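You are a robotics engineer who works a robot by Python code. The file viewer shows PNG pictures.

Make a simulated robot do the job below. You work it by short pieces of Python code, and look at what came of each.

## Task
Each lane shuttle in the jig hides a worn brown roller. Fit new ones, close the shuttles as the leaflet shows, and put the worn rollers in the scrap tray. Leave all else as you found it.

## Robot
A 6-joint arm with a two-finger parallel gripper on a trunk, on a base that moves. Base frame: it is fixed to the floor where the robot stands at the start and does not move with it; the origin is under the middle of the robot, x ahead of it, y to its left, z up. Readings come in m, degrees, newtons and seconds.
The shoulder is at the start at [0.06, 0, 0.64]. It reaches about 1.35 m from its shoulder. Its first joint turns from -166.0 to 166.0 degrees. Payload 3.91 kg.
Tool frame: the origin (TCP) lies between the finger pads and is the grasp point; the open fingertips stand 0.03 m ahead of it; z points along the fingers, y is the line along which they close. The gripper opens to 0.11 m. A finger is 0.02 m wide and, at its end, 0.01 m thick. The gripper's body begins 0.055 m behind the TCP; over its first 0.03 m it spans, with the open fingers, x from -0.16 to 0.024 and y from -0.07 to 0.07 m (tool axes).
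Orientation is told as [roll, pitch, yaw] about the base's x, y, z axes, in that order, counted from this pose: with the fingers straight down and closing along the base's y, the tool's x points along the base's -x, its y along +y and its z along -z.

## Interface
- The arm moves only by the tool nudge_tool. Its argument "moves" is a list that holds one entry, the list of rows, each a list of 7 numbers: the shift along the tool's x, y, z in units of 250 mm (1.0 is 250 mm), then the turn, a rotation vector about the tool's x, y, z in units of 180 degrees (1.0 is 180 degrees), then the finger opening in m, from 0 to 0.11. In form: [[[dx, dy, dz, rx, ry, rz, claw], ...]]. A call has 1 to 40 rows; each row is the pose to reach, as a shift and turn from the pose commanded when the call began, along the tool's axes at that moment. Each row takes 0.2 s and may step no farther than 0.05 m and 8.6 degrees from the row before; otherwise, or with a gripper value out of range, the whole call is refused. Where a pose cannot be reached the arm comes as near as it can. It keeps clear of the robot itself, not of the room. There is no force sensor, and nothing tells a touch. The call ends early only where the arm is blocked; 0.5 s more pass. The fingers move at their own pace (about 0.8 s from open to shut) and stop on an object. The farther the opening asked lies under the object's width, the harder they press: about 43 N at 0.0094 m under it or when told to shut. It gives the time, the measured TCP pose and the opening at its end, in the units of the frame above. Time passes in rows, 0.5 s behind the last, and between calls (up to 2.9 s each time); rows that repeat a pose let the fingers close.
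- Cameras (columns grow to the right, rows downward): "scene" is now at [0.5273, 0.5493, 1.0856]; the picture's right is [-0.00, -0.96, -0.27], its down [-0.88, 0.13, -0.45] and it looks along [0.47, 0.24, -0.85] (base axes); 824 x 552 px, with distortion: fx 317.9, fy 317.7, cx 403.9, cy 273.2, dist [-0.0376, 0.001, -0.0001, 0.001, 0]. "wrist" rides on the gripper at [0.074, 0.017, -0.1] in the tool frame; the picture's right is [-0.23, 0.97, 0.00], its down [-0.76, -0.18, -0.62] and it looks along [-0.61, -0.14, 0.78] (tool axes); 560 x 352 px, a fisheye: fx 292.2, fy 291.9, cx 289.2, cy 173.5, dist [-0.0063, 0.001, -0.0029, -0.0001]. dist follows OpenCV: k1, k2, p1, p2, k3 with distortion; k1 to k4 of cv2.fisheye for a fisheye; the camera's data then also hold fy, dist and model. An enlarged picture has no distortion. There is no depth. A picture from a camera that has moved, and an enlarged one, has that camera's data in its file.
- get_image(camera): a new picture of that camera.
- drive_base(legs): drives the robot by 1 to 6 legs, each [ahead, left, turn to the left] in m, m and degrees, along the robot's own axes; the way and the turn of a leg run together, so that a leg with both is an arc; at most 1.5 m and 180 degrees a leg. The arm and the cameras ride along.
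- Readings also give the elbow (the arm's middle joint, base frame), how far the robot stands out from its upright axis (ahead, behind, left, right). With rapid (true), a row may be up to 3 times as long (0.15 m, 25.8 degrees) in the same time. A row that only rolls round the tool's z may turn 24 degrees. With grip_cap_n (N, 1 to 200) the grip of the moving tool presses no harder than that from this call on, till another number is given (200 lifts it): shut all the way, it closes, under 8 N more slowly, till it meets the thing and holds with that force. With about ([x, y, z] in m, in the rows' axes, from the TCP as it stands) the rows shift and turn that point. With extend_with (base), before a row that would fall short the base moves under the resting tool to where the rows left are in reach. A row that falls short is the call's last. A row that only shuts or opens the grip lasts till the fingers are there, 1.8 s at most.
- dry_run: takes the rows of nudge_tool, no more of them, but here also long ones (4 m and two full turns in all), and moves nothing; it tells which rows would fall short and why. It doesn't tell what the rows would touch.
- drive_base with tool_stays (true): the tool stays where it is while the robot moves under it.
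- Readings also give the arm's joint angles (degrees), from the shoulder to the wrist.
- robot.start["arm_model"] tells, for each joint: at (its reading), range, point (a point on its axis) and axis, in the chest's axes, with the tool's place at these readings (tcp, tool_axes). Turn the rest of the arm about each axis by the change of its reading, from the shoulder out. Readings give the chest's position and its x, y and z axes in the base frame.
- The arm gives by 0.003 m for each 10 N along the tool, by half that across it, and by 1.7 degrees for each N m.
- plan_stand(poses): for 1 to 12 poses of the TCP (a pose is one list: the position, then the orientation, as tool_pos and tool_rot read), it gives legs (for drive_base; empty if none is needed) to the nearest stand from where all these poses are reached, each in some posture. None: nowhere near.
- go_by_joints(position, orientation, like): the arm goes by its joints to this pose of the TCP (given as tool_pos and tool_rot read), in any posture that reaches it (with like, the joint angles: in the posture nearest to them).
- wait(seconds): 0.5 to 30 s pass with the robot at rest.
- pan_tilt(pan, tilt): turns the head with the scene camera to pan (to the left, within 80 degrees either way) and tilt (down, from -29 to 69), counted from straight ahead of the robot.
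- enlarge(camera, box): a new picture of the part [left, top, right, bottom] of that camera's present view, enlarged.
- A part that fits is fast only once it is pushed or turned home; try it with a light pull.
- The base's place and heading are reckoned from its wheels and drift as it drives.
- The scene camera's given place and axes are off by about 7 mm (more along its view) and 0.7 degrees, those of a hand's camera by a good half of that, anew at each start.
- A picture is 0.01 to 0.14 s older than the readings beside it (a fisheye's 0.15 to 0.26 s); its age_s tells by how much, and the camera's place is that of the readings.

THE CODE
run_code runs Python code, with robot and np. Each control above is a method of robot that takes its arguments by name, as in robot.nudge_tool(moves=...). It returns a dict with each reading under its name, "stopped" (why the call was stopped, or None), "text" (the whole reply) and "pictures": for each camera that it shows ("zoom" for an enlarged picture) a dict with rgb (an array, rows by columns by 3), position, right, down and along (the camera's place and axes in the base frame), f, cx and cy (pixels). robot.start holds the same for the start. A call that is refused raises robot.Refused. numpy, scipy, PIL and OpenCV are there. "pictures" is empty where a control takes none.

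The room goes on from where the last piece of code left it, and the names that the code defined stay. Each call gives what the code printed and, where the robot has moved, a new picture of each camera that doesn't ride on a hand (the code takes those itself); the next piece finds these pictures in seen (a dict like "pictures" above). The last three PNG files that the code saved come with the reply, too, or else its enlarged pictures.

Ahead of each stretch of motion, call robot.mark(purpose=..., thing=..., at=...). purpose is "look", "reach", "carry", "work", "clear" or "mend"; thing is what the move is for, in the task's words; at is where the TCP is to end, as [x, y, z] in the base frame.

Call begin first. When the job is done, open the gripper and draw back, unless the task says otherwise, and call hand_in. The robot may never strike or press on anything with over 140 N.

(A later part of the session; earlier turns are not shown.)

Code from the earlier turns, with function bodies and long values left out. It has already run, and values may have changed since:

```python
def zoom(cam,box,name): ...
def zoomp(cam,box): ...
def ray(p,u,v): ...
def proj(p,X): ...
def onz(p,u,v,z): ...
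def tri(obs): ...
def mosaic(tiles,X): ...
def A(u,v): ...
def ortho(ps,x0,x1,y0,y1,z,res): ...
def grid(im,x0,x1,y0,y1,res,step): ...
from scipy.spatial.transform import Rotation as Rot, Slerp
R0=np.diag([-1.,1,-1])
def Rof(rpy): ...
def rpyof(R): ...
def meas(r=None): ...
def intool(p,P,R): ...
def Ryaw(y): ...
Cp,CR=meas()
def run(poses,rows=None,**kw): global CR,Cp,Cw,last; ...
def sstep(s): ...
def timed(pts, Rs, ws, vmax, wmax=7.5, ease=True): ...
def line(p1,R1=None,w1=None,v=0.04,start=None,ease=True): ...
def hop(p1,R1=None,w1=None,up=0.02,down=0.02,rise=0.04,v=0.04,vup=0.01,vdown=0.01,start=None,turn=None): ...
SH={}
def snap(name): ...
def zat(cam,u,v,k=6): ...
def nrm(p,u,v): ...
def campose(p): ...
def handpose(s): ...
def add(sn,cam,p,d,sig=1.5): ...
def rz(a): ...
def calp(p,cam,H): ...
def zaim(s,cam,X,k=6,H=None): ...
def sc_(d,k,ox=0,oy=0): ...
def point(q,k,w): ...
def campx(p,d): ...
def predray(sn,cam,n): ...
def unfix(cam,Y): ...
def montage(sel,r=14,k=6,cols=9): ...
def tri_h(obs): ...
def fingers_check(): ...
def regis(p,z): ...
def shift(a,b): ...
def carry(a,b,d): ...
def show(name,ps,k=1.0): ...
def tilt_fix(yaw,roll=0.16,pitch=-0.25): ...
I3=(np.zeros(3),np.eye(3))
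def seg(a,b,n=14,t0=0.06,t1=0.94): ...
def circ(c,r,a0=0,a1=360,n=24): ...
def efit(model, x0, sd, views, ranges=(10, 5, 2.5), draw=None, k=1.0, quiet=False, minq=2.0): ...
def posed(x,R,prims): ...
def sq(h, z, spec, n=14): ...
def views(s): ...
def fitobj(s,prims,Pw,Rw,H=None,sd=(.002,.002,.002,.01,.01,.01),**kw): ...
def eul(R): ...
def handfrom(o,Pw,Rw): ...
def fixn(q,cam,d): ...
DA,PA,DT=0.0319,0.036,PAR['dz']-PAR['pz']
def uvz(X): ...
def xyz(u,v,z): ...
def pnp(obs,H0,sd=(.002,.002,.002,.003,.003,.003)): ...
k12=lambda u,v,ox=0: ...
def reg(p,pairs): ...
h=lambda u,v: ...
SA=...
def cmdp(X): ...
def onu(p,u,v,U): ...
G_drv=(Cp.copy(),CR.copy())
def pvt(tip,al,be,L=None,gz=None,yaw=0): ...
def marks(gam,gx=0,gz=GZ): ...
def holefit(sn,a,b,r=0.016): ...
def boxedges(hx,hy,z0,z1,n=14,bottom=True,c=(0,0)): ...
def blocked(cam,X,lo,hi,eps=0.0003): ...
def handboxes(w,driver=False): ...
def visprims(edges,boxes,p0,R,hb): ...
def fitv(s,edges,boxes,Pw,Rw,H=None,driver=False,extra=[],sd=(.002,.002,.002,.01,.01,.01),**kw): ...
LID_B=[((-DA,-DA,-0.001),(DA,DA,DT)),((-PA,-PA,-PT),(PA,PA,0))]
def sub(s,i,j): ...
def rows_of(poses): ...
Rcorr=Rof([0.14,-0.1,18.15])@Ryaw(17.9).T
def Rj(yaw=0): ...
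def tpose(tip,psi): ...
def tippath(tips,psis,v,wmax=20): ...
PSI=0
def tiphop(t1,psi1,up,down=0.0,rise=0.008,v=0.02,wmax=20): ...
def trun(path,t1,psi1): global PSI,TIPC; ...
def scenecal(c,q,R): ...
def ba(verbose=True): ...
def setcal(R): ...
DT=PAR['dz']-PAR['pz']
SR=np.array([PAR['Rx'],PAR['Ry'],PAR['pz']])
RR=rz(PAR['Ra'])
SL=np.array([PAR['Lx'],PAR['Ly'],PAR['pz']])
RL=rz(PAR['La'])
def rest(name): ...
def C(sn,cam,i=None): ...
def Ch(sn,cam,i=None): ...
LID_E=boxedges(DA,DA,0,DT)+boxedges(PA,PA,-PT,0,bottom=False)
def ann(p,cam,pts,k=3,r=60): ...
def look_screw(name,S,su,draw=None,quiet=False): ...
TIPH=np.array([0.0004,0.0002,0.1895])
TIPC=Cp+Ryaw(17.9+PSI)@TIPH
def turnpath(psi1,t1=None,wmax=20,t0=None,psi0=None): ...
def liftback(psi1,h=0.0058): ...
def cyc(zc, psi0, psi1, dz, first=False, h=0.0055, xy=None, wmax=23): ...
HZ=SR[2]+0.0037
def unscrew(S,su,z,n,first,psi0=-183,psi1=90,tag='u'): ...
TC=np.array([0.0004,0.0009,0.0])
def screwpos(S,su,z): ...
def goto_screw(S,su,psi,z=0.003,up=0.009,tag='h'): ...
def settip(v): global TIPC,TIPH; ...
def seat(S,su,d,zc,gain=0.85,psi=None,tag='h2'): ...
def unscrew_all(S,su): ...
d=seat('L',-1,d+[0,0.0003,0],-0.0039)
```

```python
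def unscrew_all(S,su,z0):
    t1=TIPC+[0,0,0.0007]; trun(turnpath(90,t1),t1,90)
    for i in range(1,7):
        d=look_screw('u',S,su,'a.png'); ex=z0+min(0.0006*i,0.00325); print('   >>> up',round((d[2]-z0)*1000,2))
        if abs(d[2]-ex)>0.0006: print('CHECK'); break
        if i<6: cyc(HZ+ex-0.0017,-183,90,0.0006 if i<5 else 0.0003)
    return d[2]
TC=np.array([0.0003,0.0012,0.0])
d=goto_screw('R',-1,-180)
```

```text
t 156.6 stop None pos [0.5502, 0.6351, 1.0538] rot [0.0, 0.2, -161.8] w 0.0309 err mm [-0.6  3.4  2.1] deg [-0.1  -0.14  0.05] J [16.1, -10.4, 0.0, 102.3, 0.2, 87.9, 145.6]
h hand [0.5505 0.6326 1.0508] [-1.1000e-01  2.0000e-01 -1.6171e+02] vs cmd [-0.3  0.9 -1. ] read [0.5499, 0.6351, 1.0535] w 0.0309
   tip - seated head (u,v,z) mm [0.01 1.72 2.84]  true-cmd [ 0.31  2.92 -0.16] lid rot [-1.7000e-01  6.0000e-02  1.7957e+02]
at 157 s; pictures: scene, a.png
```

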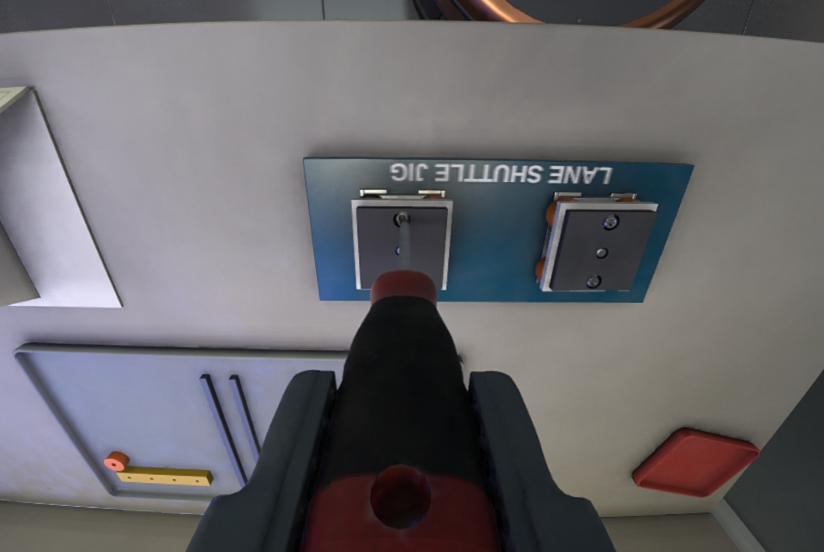

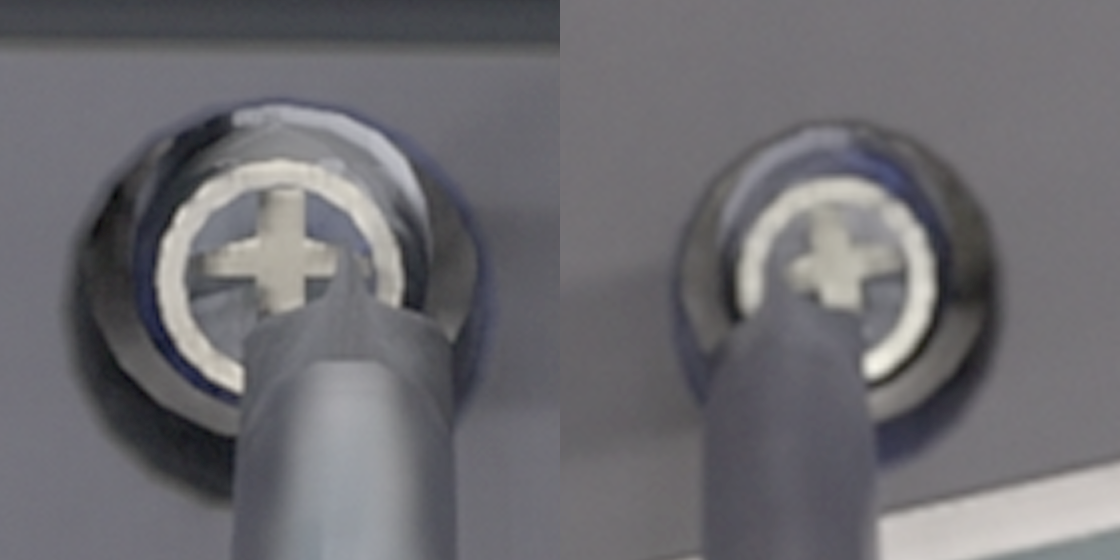

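```python
import io,contextlib
def quiet(f,*a,keep=('>>>','tip -','CHECK','stop '),**k):
    b=io.StringIO()
    try:
        with contextlib.redirect_stdout(b): return f(*a,**k)
    except Exception: print(b.getvalue()); b=io.StringIO(); raise
    finally:
        for l in b.getvalue().splitlines():
            if any(x in l for x in keep) and 'stop None' not in l: print(l)
d=quiet(seat,'R',-1,d,-0.0039)
XY={('R',-1):TIPC.copy()}
if abs(d[2]+0.00225)<0.0004: zRn=quiet(unscrew_all,'R',-1,d[2])
```

```text
tip - seated head (u,v,z) mm [-0.13 -0.26 -2.33]  true-cmd [0.18 2.4  1.57] lid rot [-1.1000e-01  2.2000e-01  1.7959e+02]
   tip - seated head (u,v,z) mm [-0.38 -0.06 -1.54]  true-cmd [-0.07  2.6   1.66] lid rot [ 6.000e-02 -8.000e-02 -8.998e+01]
   >>> up 0.79
   tip - seated head (u,v,z) mm [-0.29  0.05 -0.98]  true-cmd [0.02 2.72 1.85] lid rot [ 7.000e-02 -2.100e-01 -9.017e+01]
   >>> up 1.35
   tip - seated head (u,v,z) mm [-0.25  0.08 -0.26]  true-cmd [0.07 2.75 1.97] lid rot [-4.000e-02 -2.000e-01 -8.995e+01]
   >>> up 2.07
   tip - seated head (u,v,z) mm [-0.26  0.07  0.23]  true-cmd [0.05 2.73 1.86] lid rot [ 9.00e-02 -1.70e-01 -9.02e+01]
   >>> up 2.56
   tip - seated head (u,v,z) mm [-0.27 -0.    0.78]  true-cmd [0.04 2.66 1.81] lid rot [  0.23  -0.19 -90.12]
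   >>> up 3.11
   tip - seated head (u,v,z) mm [ 0.05 -0.06  1.  ]  true-cmd [0.36 2.6  1.72] lid rot [  0.26  -0.11 -90.31]
   >>> up 3.32
at 201 s; pictures: scene, a.png
```

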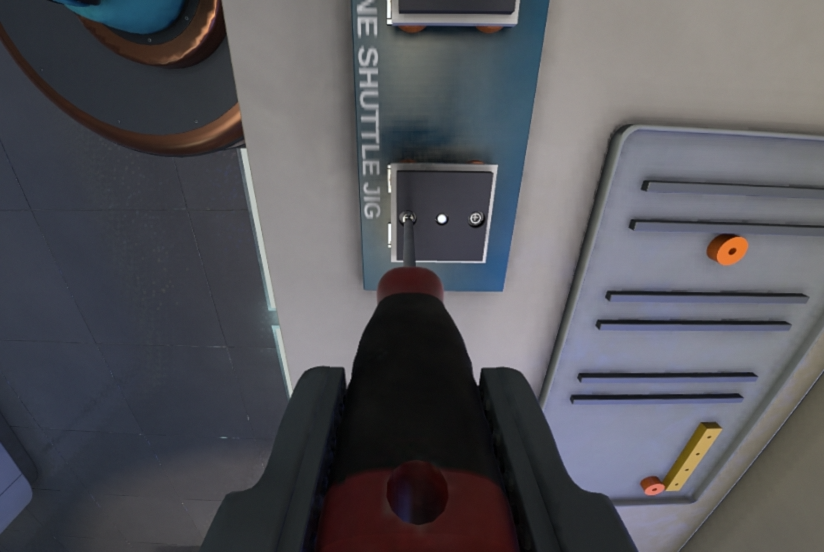

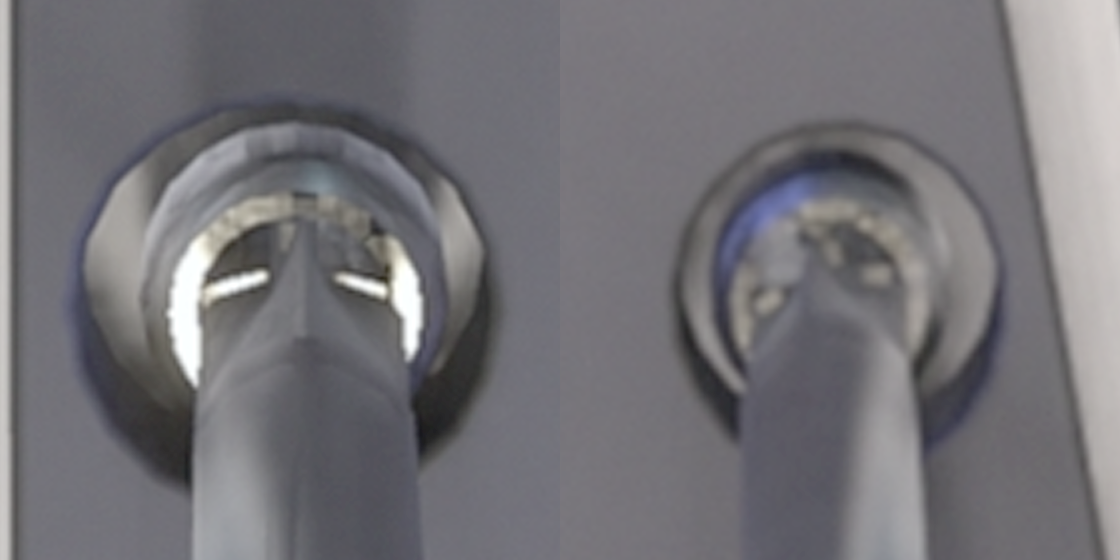

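```python
TC=np.array([0.0002,0.0020,0.0])
d=quiet(goto_screw,'R',1,-180)
assert np.hypot(d[0],d[1])<0.002 and abs(d[2]-0.003)<0.001
d=quiet(seat,'R',1,d,-0.0039)
XY[('R',1)]=TIPC.copy()
```

```text
tip - seated head (u,v,z) mm [-0.99  0.58  2.24]  true-cmd [-0.79  2.58 -0.76] lid rot [ -0.56  -0.43 179.89]
   tip - seated head (u,v,z) mm [ 0.36 -0.26 -2.13]  true-cmd [-0.28  2.23  1.77] lid rot [ 1.0000e-01 -3.0000e-02 -1.7985e+02]
at 207 s; pictures: scene, a.png
```

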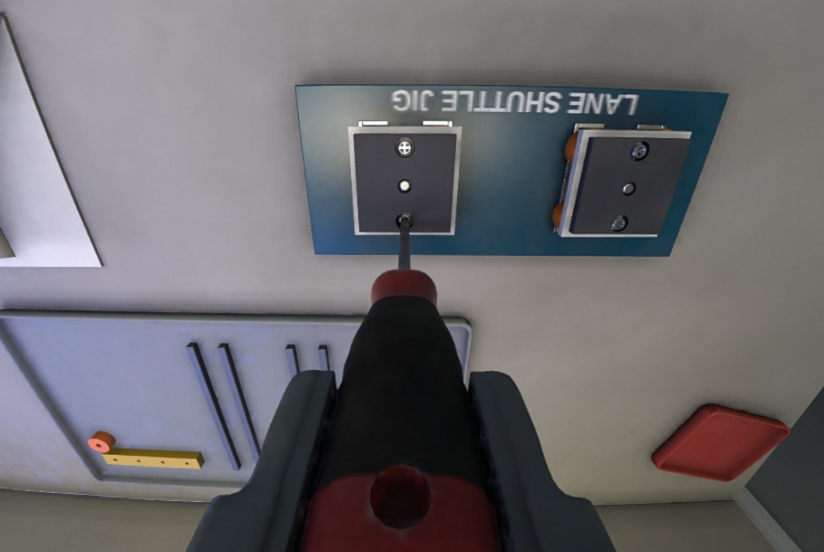

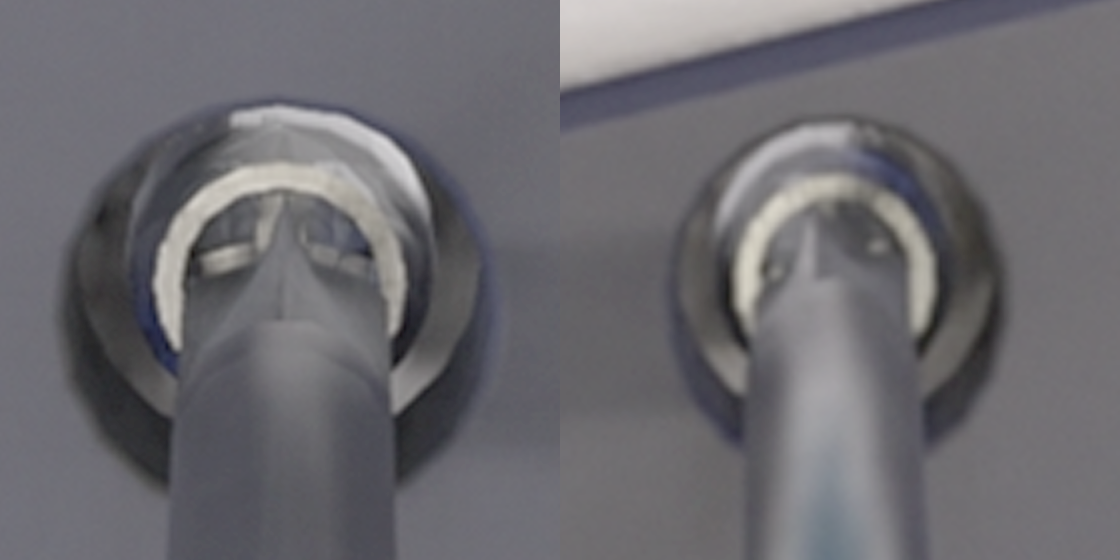

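```python
TIPC=TIPC+RR@[-0.0003,0.0001,0]
zRf=quiet(unscrew_all,'R',1,-0.00217)
```

```text
tip - seated head (u,v,z) mm [-0.54 -0.07 -1.49]  true-cmd [-0.88  2.32  1.71] lid rot [  0.1   -0.12 -89.68]
   >>> up 0.68
   tip - seated head (u,v,z) mm [-0.43 -0.01 -0.9 ]  true-cmd [-0.77  2.38  1.77] lid rot [ -0.14   0.11 -90.45]
   >>> up 1.27
   tip - seated head (u,v,z) mm [-0.38  0.03 -0.33]  true-cmd [-0.71  2.42  1.74] lid rot [-3.000e-02 -5.000e-02 -9.002e+01]
   >>> up 1.84
   tip - seated head (u,v,z) mm [-0.39  0.02  0.26]  true-cmd [-0.73  2.41  1.73] lid rot [-1.10e-01  4.00e-02 -9.01e+01]
   >>> up 2.43
   tip - seated head (u,v,z) mm [-0.37 -0.04  0.9 ]  true-cmd [-0.71  2.35  1.77] lid rot [-2.400e-01  1.000e-02 -8.997e+01]
   >>> up 3.07
   tip - seated head (u,v,z) mm [-0.37 -0.31  1.17]  true-cmd [-0.7   2.08  1.74] lid rot [-6.000e-02  1.200e-01 -9.003e+01]
   >>> up 3.34
at 249 s; pictures: scene, a.png
```

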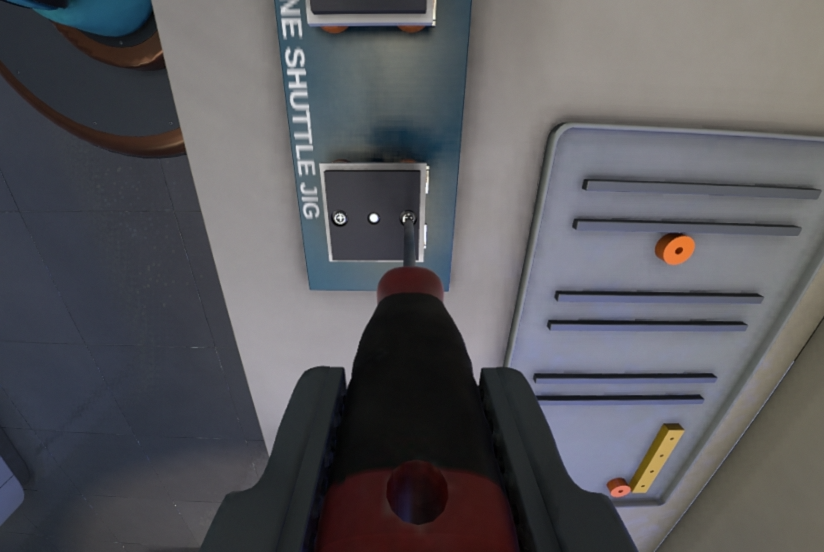

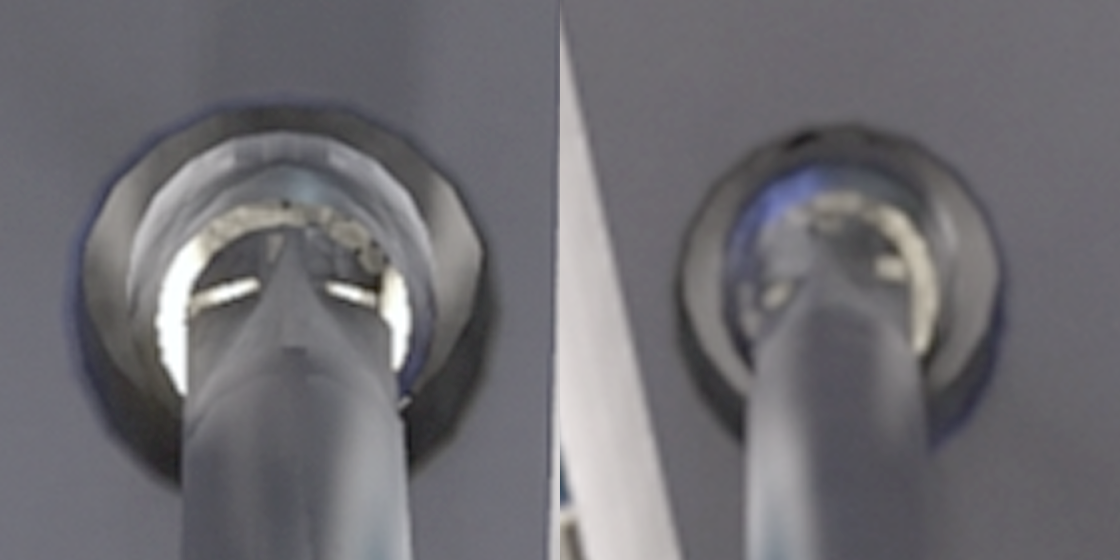

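```python
s=SH['u']; setcal(s['H'][1]); s['H']=handfrom(s['o'],SR,RR); SH['t1']=s
s['zs']=[zat('scene',655,280,4),zat('scene',635,465,5)]
show('a.png',s['zs'])
LD=0.1735; GZ=0.016
def pvt(tip,al,be,L=None,gz=None,yaw=0,off=np.array([0,0.0018,0.0004])):
    L=L or LD; gz=GZ if gz is None else gz
    a,b=np.radians([al,be]); Y=rz(yaw); G=np.array(tip)+L*Y@np.array([np.cos(a),0,np.sin(a)])
    T=G-gz*Y@np.array([np.sin(b),0,-np.cos(b)])
    return xyz(*T)-off, Rcorr@RR@Y@Rot.from_rotvec([0,-b,0]).as_matrix()@RR.T@Ryaw(17.9)
def laydown_paths():
    tA=np.array([0.094,0.2235,0.8205]); pA,RA=pvt(tA,68,-22,yaw=-.5)
    # path of the tip: up, across, down
    Z=np.array([0,0,1.]); t0=Cp+CR@TIPH; tE=pA+RA@TIPH; a=t0+0.012*Z; d=tE+0.012*Z; b=a+0.03*Z; c=d+0.085*Z
    x=np.linspace(0,1,100)[:,None]; mid=(1-x)**3*a+3*(1-x)**2*x*b+3*(1-x)*x*x*c+x**3*d
    tips=[t0+(a-t0)*k for k in np.linspace(0,1,8)[:-1]]+list(mid)+[d+(tE-d)*k for k in np.linspace(0,1,8)[1:]]
    rv=Rot.from_matrix(RA@CR.T).as_rotvec(); Rs=[Rot.from_rotvec(rv*k).as_matrix()@CR for k in np.r_[[0]*7,sstep(x[:,0])*0.5+x[:,0]*0.5,[1]*7]]
    B1=timed([t-R@TIPH for t,R in zip(tips,Rs)],Rs,[0]*len(Rs),np.r_[[0.006]*7,[0.035]*99,[0.006]*7])
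    ps=[]
    for k in np.linspace(0,1,60):
        al=68-(68-4.6)*k; tip=np.array([0.094+0.008*min(1,k/0.4),0.2235,0.8200+0.0025*k])
        ps.append(pvt(tip,al,-22*(1-sstep(k*1.2)),yaw=-.5))
    B2=timed([p for p,_ in ps],[r for _,r in ps],[0]*60,np.linspace(0.012,0.008,59),wmax=3)
    print('clearances',[uvz(t) for t in np.array(tips)[::12]])
    return B1,B2
B1,B2=laydown_paths(); print(len(B1),len(B2),robot.dry_run(moves=[rows_of((B1+B2)[::2])])['text'])
```

```text
clearances [array([ 0.0247, -0.0019,  0.8587]), array([ 2.520e-02, -3.000e-04,  8.751e-01]), array([0.0301, 0.0156, 0.8845]), array([0.0389, 0.0444, 0.8913]), array([0.0503, 0.0814, 0.8947]), array([0.0627, 0.1218, 0.8937]), array([0.0746, 0.1608, 0.8874]), array([0.0847, 0.1936, 0.8747]), array([0.0914, 0.2154, 0.8549]), array([0.0934, 0.2218, 0.8287])]
19 22 every row is in reach
at 249 s; pictures: scene, a.png
```

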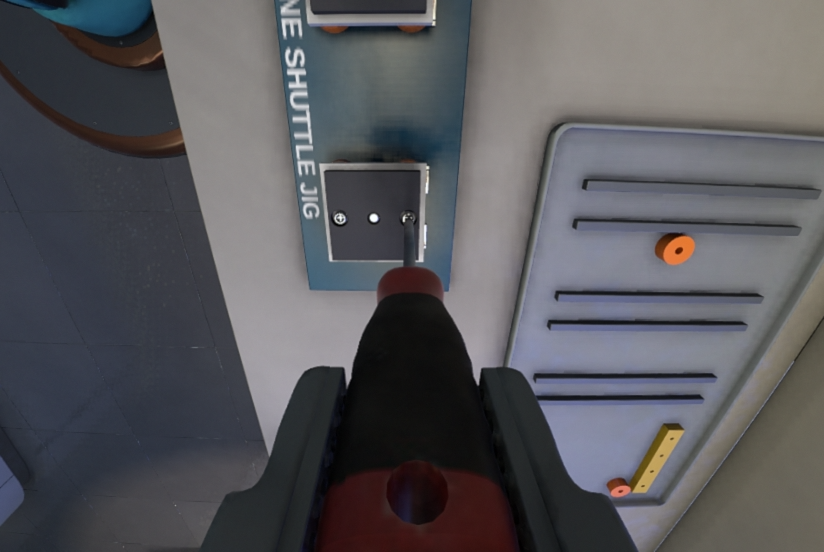

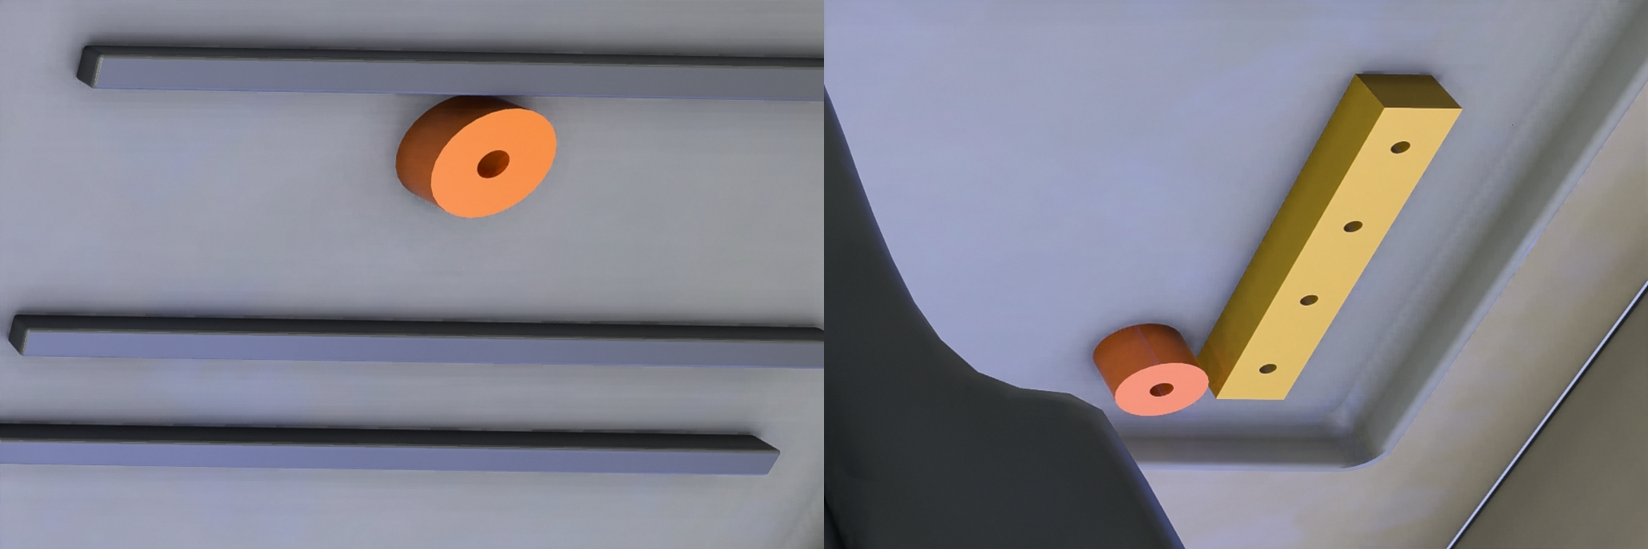

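```python
robot.mark(purpose="carry",thing="screwdriver",at=B2[-1][0].tolist())
run(B1)
run(B2,grip_cap_n=8)
s=rest('p1')
show('a.png',[s['wrist']],2)
wh=calp(s['wrist'],'wrist',I3); sh=calp(s['scene'],'scene',I3)
for gam,gz in ((86.3,.0178),(85.4,.016)):
    print(gam,{k:np.round(proj(wh,X)*2).tolist() for k,X in marks(gam,0,gz).items()},np.round(proj(sh,marks(gam,0,gz)['hole'])))
```

```text
t 252.6 stop None pos [0.663, 0.904, 0.9968] rot [0.0, 21.8, 17.6] w 0.0309 err mm [0.2 2.6 1. ] deg [-0.14 -0.15 -0.04] J [-13.6, 7.3, 0.0, 90.8, -1.5, 103.4, -4.1]
t 258.0 stop None pos [0.7679, 0.9368, 0.8519] rot [-0.1, 0.4, 17.5] w 0.0313 err mm [ 0.1  2.7 -0.1] deg [-0.38  0.4  -0.15] J [-13.7, 12.7, 0.0, 97.6, -0.2, 69.7, -3.7]
p1 hand [0.7681 0.9351 0.8527] [-0.17  0.24 17.52] vs cmd [0.3 0.9 0.7] read [0.7676, 0.9361, 0.8527] w 0.0313
86.3 {'hole': [603.0, 383.0], 'band': [529.0, 86.0], 'front': [495.0, -66.0], 'butt': [614.0, 393.0]} [409. 465.]
85.4 {'hole': [603.0, 389.0], 'band': [529.0, 87.0], 'front': [495.0, -66.0], 'butt': [614.0, 399.0]} [409. 480.]
at 259 s; pictures: scene, a.png
```

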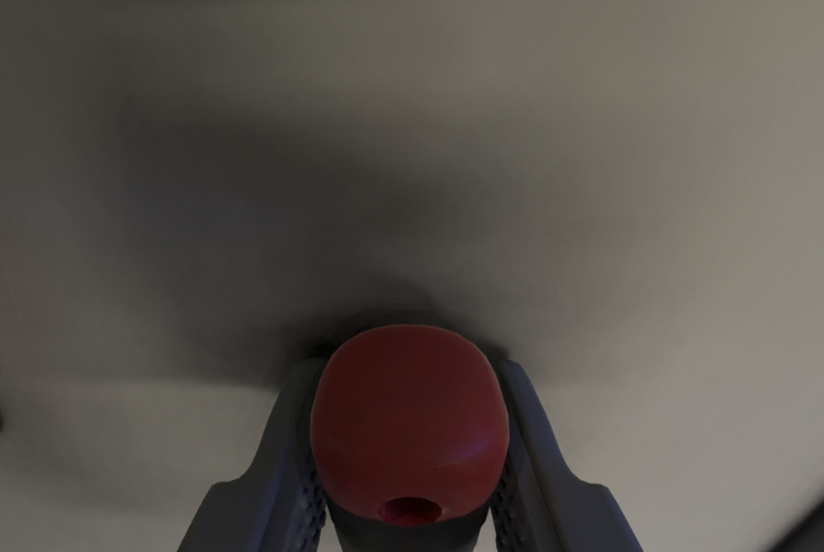

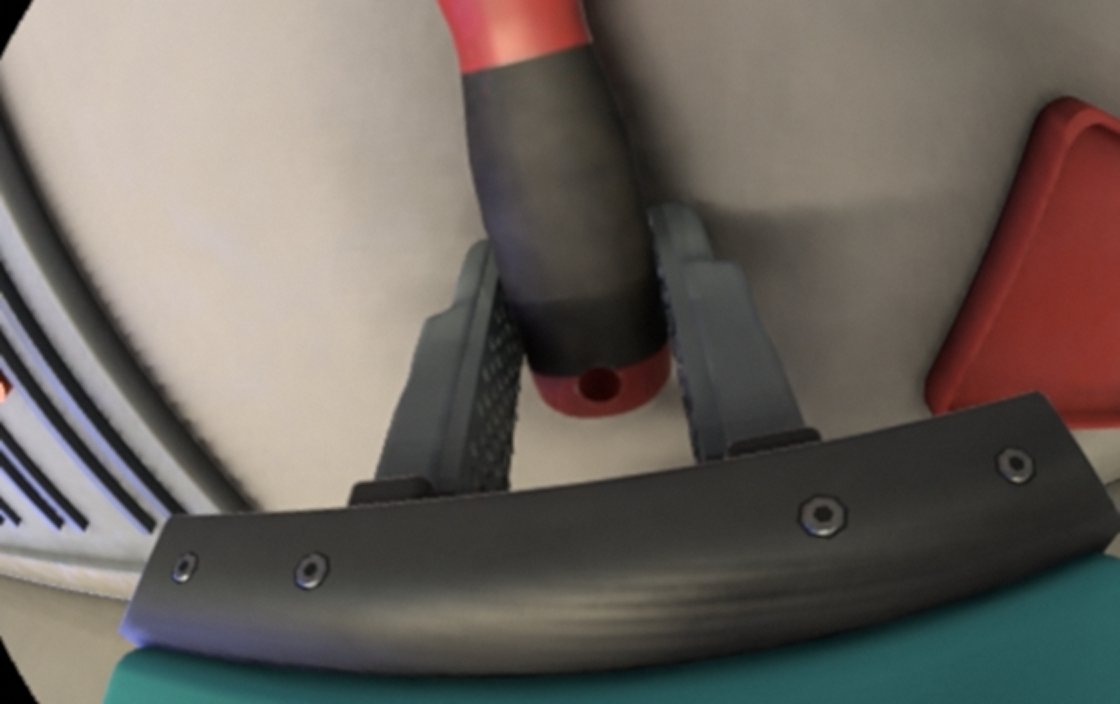

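```python
X,e=tri([(Ch('p1','scene'),409,511),(Ch('p1','wrist'),299.8,191.8)]); print(np.round(X*1000,1),e)
SH['d2']['H']=handpose(SH['d2'])
X2,e=tri([(Ch('d2','scene'),433,460),(Ch('d2','wrist'),293.8,194.8)]); print(np.round(X2*1000,1),e)
print(Cp-G_drv[0])
```

```text
[-11.   -0.   -3.3] [array([0.1, 0. ]), array([ 0., -0.])]
[-16.   -3.5   1. ] [array([0.2, 0. ]), array([ 0.1, -0. ])]
[ 0.00018461 -0.0001245   0.00061451]
at 259 s; pictures: none, as the robot has not moved
```

```python
SH['d1']['H']=(SH['d1']['Cp']+[-0.0002,0.002,0.0005],SH['d1']['H'][1])
SH['d3']['H']=(SH['d3']['Cp']+[-0.0002,0.0018,0.0005],SH['d3']['H'][1])
T0,T1=C('t1','scene',0),C('t1','scene',1); D3=C('d3','scene'); E1=C('e1','scene'); D1=C('d1','scene'); D4=C('d4','scene')
def tt(k,o): X,e=tri(o); print(k,uvz(X),e); return X
RO1=tt('roller1',[(T0,493,164),(D3,724,148),(E1,244.5,404),(C('d1','wrist'),36,146)])
RO2=tt('roller2',[(T1,1162-824,389),(E1,6,427),(C('h','scene'),99,444),(SA,*h(1201,40))])
tt('rail1b',[(T0,98,71),(D3,698,271),(E1,247,337.5),(D1,788,432)])
tt('rail2a',[(T0,26,341),(D3,781,272),(E1,182,336.5)])
for k,uv in {'2b far':(775,463),'2b':(100,453),'2a':(700,353),'1b':(700,83)}.items(): print(k,uvz(onz(T0,*uv,.8275)))
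print('rail bottom',uvz(onz(T0,84,46,.8215)),uvz(onz(T0,102,55,.8275)),uvz(onz(T0,94,87,.8275)))
S0=C('t1','scene')
for k,uv in {'3a':(537,380),'3a far':(714,379),'3b':(560,401),'3b far':(702,401)}.items(): print(k,uvz(onz(S0,*uv,.8275)))
for k,uv in {'bar':(1217,398),'bar2':(1284,399),'bar3':(1385,107),'rim':(1200,466),'rimfar':(1560,200)}.items(): print(k,uvz(onz(T1,uv[0]-824,uv[1],.8345)))
print('roller dia',uvz(onz(T0,430,175,RO1[2])),uvz(onz(T0,557,150,RO1[2])))
```

```text
roller1 [ 0.2548 -0.0336  0.8319] [array([-2.9, -6.6]), array([ 2.2, -0.8]), array([-0.6, -0.2]), array([0.4, 0.3])]
roller2 [ 0.314  -0.3754  0.8364] [array([ 9.3, -9.2]), array([-5. ,  0.8]), array([ 1.3, -0.8]), array([0.5, 0.9])]
rail1b [ 0.1616 -0.0117  0.8296] [array([ -4. , -12.6]), array([2.5, 0.5]), array([-1.2,  0.7]), array([ 0.6, -1.8])]
rail2a [ 0.163  -0.0826  0.8266] [array([-2.3, -7.2]), array([ 2.1, -1.4]), array([-0.9, -0.4])]
2b far [ 0.3664 -0.1202  0.8275]
2b [ 0.1901 -0.1176  0.8275]
2a [ 0.3313 -0.0871  0.8275]
1b [ 0.2986 -0.0175  0.8275]
rail bottom [ 0.1633 -0.0113  0.8215] [ 0.1644 -0.0116  0.8275] [ 0.1644 -0.0189  0.8275]
3a [ 0.1628 -0.1853  0.8275]
3a far [ 0.362  -0.188   0.8275]
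3b [ 0.1949 -0.217   0.8275]
3b far [ 0.3631 -0.2217  0.8275]
bar [ 0.3326 -0.388   0.8345]
bar2 [ 0.3525 -0.3884  0.8345]
bar3 [ 0.3336 -0.2611  0.8345]
rim [ 0.3392 -0.4234  0.8345]
rimfar [ 0.3942 -0.2976  0.8345]
roller dia [ 0.2429 -0.0379  0.8319] [ 0.2691 -0.0318  0.8319]
at 259 s; pictures: none, as the robot has not moved
```

```python
p=Cp-[0,0,0.0026]
robot.mark(purpose="clear",thing="screwdriver",at=(p+[0,0,0.04]).tolist())
run([(p,CR,0.0),(p,CR,0.0),(p,CR,0.034),(p,CR,0.038),(p,CR,0.046)])
OFF=np.array([-0.0007,0.0015,0.0004])
tgt=cmdp(SL+[0,0,0.03+0.012])
robot.mark(purpose="reach",thing="left shuttle's lid",at=tgt.tolist())
run(hop(tgt,Rj(-0.1),0.086,up=0.035,down=0.005,rise=0.03,vup=0.015,vdown=0.012),grip_cap_n=200)
def look_lid(name,P_,R_,draw='a.png',edges=None,boxes=None,ks=1.9,kw=2.6,**kw_):
    s=rest(name); s['zs']=[zaim(s,'scene',P_,ks)]; s['zw']=[zaim(s,'wrist',P_,kw)]
    H=((s['H'][0]+2*(Cp+OFF))/3,s['H'][1])
    o=fitv(s,edges or LID_E,boxes or LID_B,P_,R_,H=H,ranges=(14,8,4,2.5),sd=(.002,.002,.002,.005,.005,.01),draw=draw,**kw_); s['o']=o
    print('   lid in hand',np.round(o[0]*1000,2),eul(R0@o[1])); return o
o=look_lid('l1',SL,RL)
```

```text
t 260.2 stop None pos [0.7675, 0.9348, 0.8512] rot [-0.1, 0.1, 17.6] w 0.0456 err mm [-0.3  0.7  1.8] deg [-0.29  0.12 -0.05] J [-13.6, 12.7, 0.0, 97.9, -0.1, 69.3, -4.0]
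t 264.3 stop None pos [0.5271, 0.783, 0.897] rot [0.3, 0.1, 17.7] w 0.0863 err mm [-1.5  0.9 -0.1] deg [ 0.09  0.24 -0.35] J [-1.7, -12.9, 0.0, 120.9, 0.2, 72.2, -16.1]
l1 hand [0.5275 0.7835 0.898 ] [ 0.22  0.24 17.74] vs cmd [-1.   1.4  0.9] read [0.5271, 0.783, 0.897] w 0.0863
  efit n 223 inl 202 med 0.35
   lid in hand [-0.18 -0.26 41.41] [-0.2  -0.17  0.75]
at 265 s; pictures: scene, a.png
```

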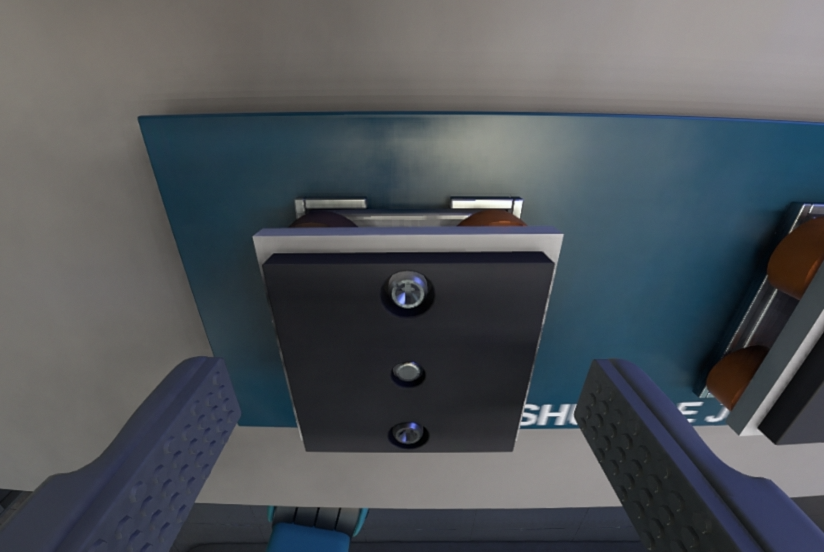

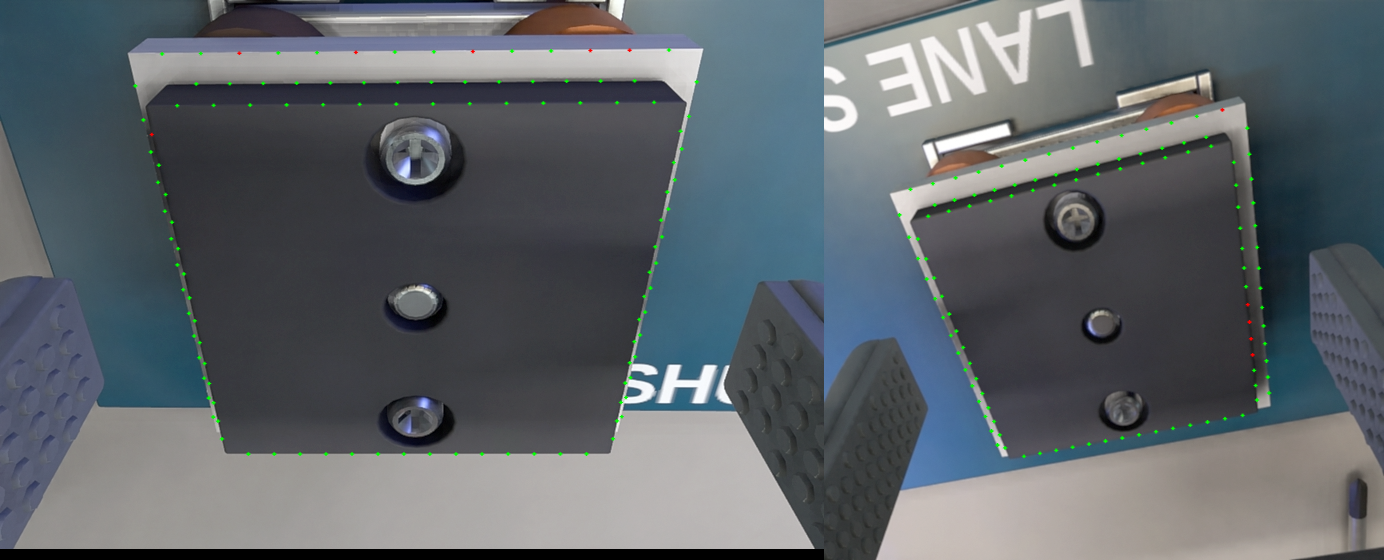

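```python
def grab_lid(o,zin=0.0235,w=0.066,lift=0.016):
    e=eul(R0@o[1]); p=Cp+CR@(o[0]-[0,0,zin]); R=rz(e[2])@CR
    path=line(p,R,0.080,v=0.008)+[(p,R,w)]*4
    if lift: path+=line(p+[0,0,lift],v=0.004,start=(p,R,w))
    run(path); return p,R
robot.mark(purpose="work",thing="left shuttle's lid",at=(Cp+[0,0,-0.002]).tolist())
G_lidL=grab_lid(o)
o=look_lid('l2',SL+[0,0,.016],rz(0.6)@RL,ks=1.5,kw=2.3)
```

```text
t 268.8 stop None pos [0.5295, 0.7832, 0.8959] rot [0.2, -0.2, 18.8] w 0.0709 err mm [0.7 1.2 0.7] deg [ 0.09 -0.08  0.  ] J [-1.6, -12.9, 0.0, 121.0, 0.4, 71.7, -17.3]
l2 hand [0.5291 0.7839 0.896 ] [ 0.33 -0.11 18.83] vs cmd [0.3 1.9 0.8] read [0.5294, 0.7831, 0.8959] w 0.0709
  efit n 172 inl 140 med 0.34
   lid in hand [ 1.07 -0.08 23.39] [-0.38 -0.01 -0.45]
at 269 s; pictures: scene, a.png
```

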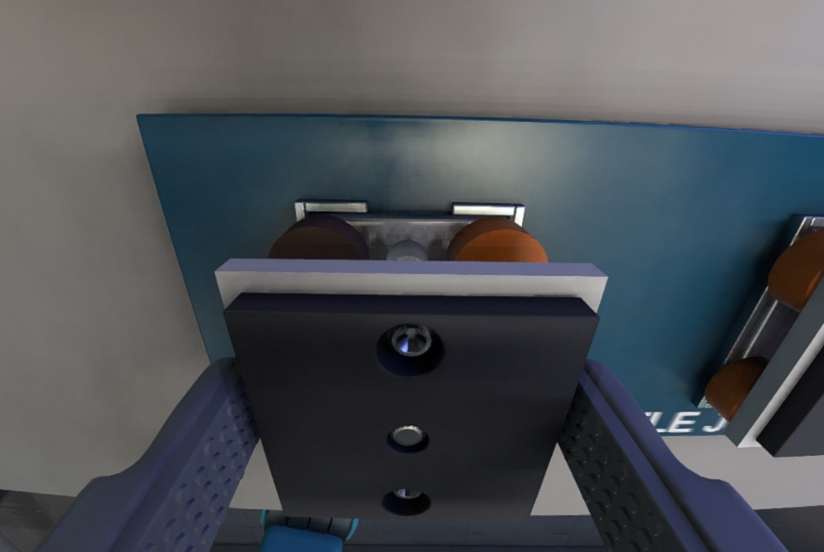

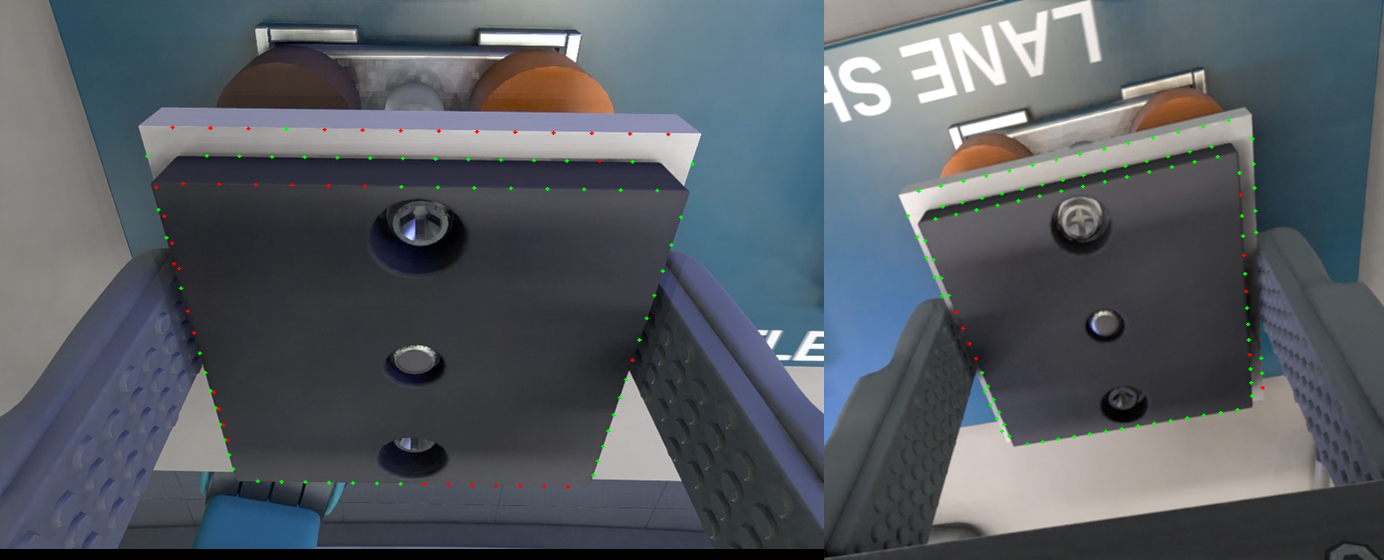

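```python
tgt=cmdp(xyz(0.206,-0.0985,0.8275+0.028+0.016))
robot.mark(purpose="carry",thing="left shuttle's lid",at=(tgt-[0,0,0.016]).tolist())
run(hop(tgt,Rj(0.3),up=0.02,down=0.008,rise=0.045,v=0.035,vup=0.012,vdown=0.008))
s=rest('l3')
s['zs']=[zat('scene',410,240,2)]; s['zw']=[zat('wrist',280,70,3)]
show('a.png',s['zs']+s['zw'])
```

```text
t 273.3 stop None pos [0.8002, 0.6095, 0.8712] rot [-0.1, 0.1, 18.3] w 0.0709 err mm [-0.7  1.3  0.1] deg [-0.29  0.12 -0.15] J [12.5, 15.0, 0.0, 92.5, -0.1, 72.3, -30.7]
l3 hand [0.8005 0.6098 0.8715] [-0.12  0.23 18.18] vs cmd [-0.3  1.6  0.4] read [0.8002, 0.6095, 0.8712] w 0.0709
at 274 s; pictures: scene, a.png
```

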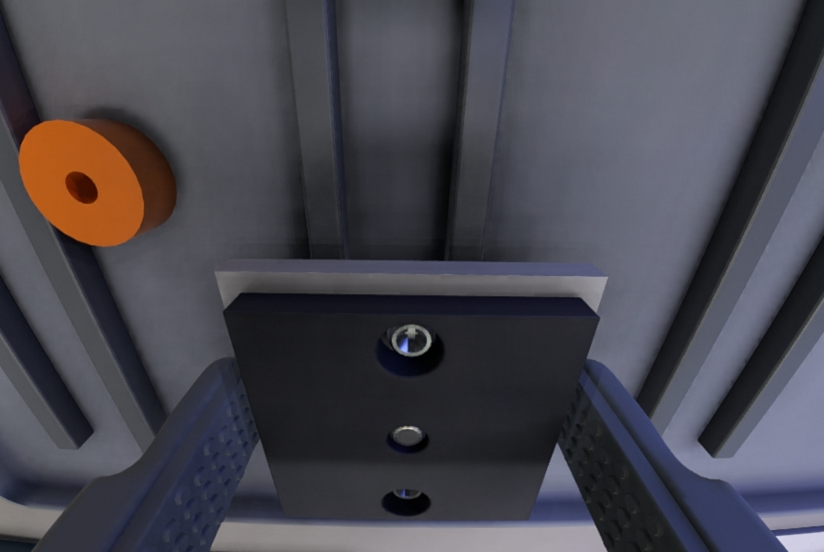

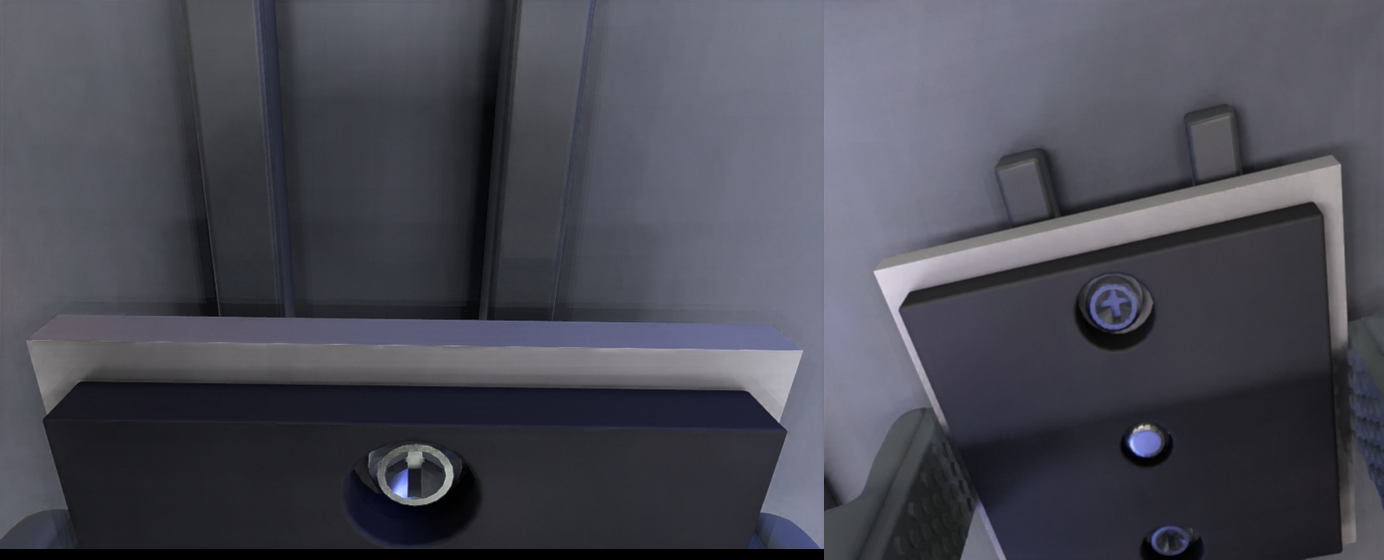

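```python
s=SH['l3']; s['H']=((s['H'][0]+Cp+OFF)/2,s['H'][1])
a_,b_,n_=C('l3','scene',0),C('l3','wrist',0),C('l3','scene')
for z in (0.825,0.8275,0.83):
    f=lambda p,u,v:uvz(onz(p,u,v,z))
    print(z,'scene',f(a_,223,0)[1],f(a_,556,0)[1],f(a_,251,316)[1],f(a_,521,320)[1],'wrist',f(b_,1210-824,115),f(b_,1020-824,161),'ends',f(n_,66,447),f(n_,722,456))
ah=Ch('l3','scene',0)
for t,b in (((27,340),(57,314)),((802,351),(770,324))):
    X=onz(ah,*t,0.0234); d=ray(ah,*b); k=((X[1]-ah['position'][1])/d[1]); print(np.round(X*1000,1),np.round((ah['position']+k*d)*1000,1))
RO1=tt('roller1',[(n_,81,187),(C('d3','scene'),724,148),(C('e1','scene'),244.5,404),(C('d1','wrist'),36,146)])
```

```text
0.825 scene -0.0785 -0.1135 -0.0779 -0.1133 wrist [ 0.1628 -0.0788  0.825 ] [ 0.1628 -0.1118  0.825 ] ends [0.1531 0.0336 0.825 ] [ 0.1516 -0.2222  0.825 ]
0.8275 scene -0.0791 -0.1129 -0.0786 -0.1128 wrist [ 0.1624 -0.0789  0.8275] [ 0.1624 -0.1113  0.8275] ends [0.1569 0.0292 0.8275] [ 0.1555 -0.218   0.8275]
0.83 scene -0.0798 -0.1124 -0.0792 -0.1122 wrist [ 0.1619 -0.079   0.83  ] [ 0.1619 -0.1109  0.83  ] ends [0.1607 0.0248 0.83  ] [ 0.1593 -0.2138  0.83  ]
[-35.4  35.3  23.4] [-35.6  35.3  29. ]
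[-34.6 -36.3  23.4] [-34.8 -36.3  29.1]
roller1 [ 0.2535 -0.0305  0.8341] [array([6.2, 2.4]), array([ 1.2, -0.4]), array([1. , 0.6]), array([-0. , -0.3])]
at 274 s; pictures: none, as the robot has not moved
```

```python
PT=0.0056; LID_B=[((-DA,-DA,-0.001),(DA,DA,DT)),((-PA,-PA,-PT),(PA,PA,0))]
p=Cp+RR@[0,0.003,-0.0120]
run(line(p,v=0.005)+[(p,CR,0.066),(p,CR,0.072),(p,CR,0.078),(p,CR,0.084)])
P_lidL=(Cp.copy(),CR.copy())
o=look_lid('l4',xyz(0.205,-0.0955,0.8366),RR,ks=1.5,kw=2.3)
```

```text
t 276.0 stop None pos [0.7991, 0.6122, 0.86] rot [0.1, -0.3, 18.3] w 0.0844 err mm [-0.8  1.1  0.9] deg [ 0.03 -0.2  -0.15] J [12.4, 15.0, 0.0, 93.7, 0.3, 70.8, -30.8]
l4 hand [0.8005 0.6124 0.8596] [-0.02 -0.31 18.31] vs cmd [0.6 1.4 0.5] read [0.7991, 0.6122, 0.86] w 0.0844
  efit n 198 inl 160 med 0.34
   lid in hand [ 1.08 -0.62 21.97] [-0.13  0.29 -0.44]
at 277 s; pictures: scene, a.png
```

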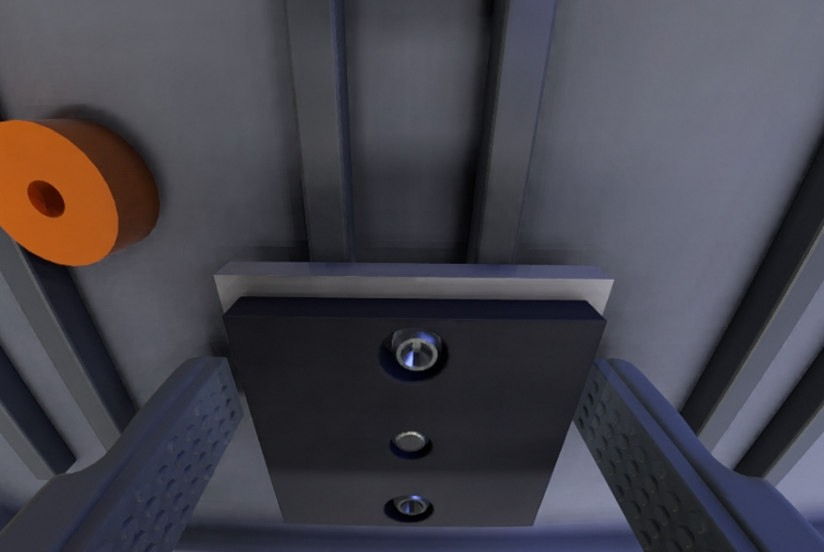

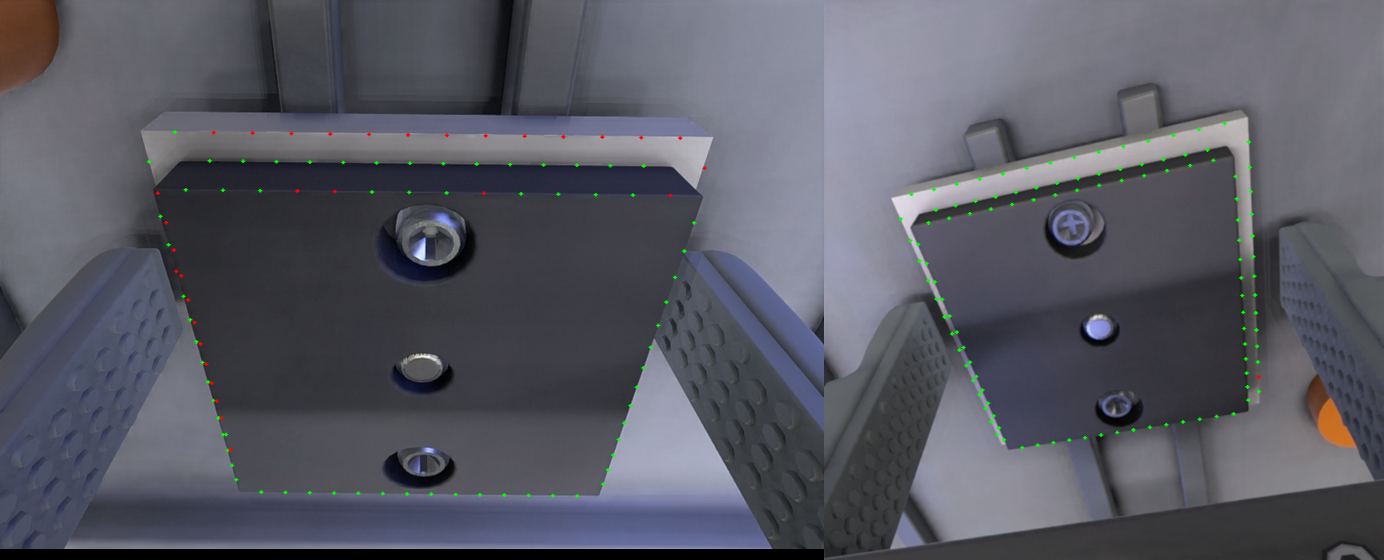

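```python
LIDL_W=(SH['l4']['Cp']+OFF+SH['l4']['H'][1]@o[0], SH['l4']['H'][1]@o[1]); print(uvz(LIDL_W[0]),eul(LIDL_W[1]))
tgt=cmdp(SR+[0,0,0.03+0.012])+[0.0003,-0.0003,0]
robot.mark(purpose="reach",thing="right shuttle's lid",at=tgt.tolist())
run(hop(tgt,Rj(0.3),0.086,up=0.022,down=0.005,rise=0.03,vup=0.015,vdown=0.012))
o=look_lid('r1',SR,RR)
```

```text
[ 0.205  -0.0961  0.8375] [-0.15 -0.02 17.87]
t 279.3 stop None pos [0.5741, 0.6383, 0.8976] rot [0.0, -0.1, 18.3] w 0.0857 err mm [-0.8 -0.4  0.5] deg [-0.13 -0.04 -0.15] J [14.7, -6.9, 0.0, 115.3, 0.1, 71.4, -33.1]
r1 hand [0.5737 0.6408 0.8975] [ 0.05 -0.02 18.34] vs cmd [-1.2  2.1  0.4] read [0.5736, 0.6387, 0.8975] w 0.0857
  efit n 224 inl 168 med 0.36
   lid in hand [-0.45  0.91 41.84] [-0.12  0.1   0.01]
at 280 s; pictures: scene, a.png
```

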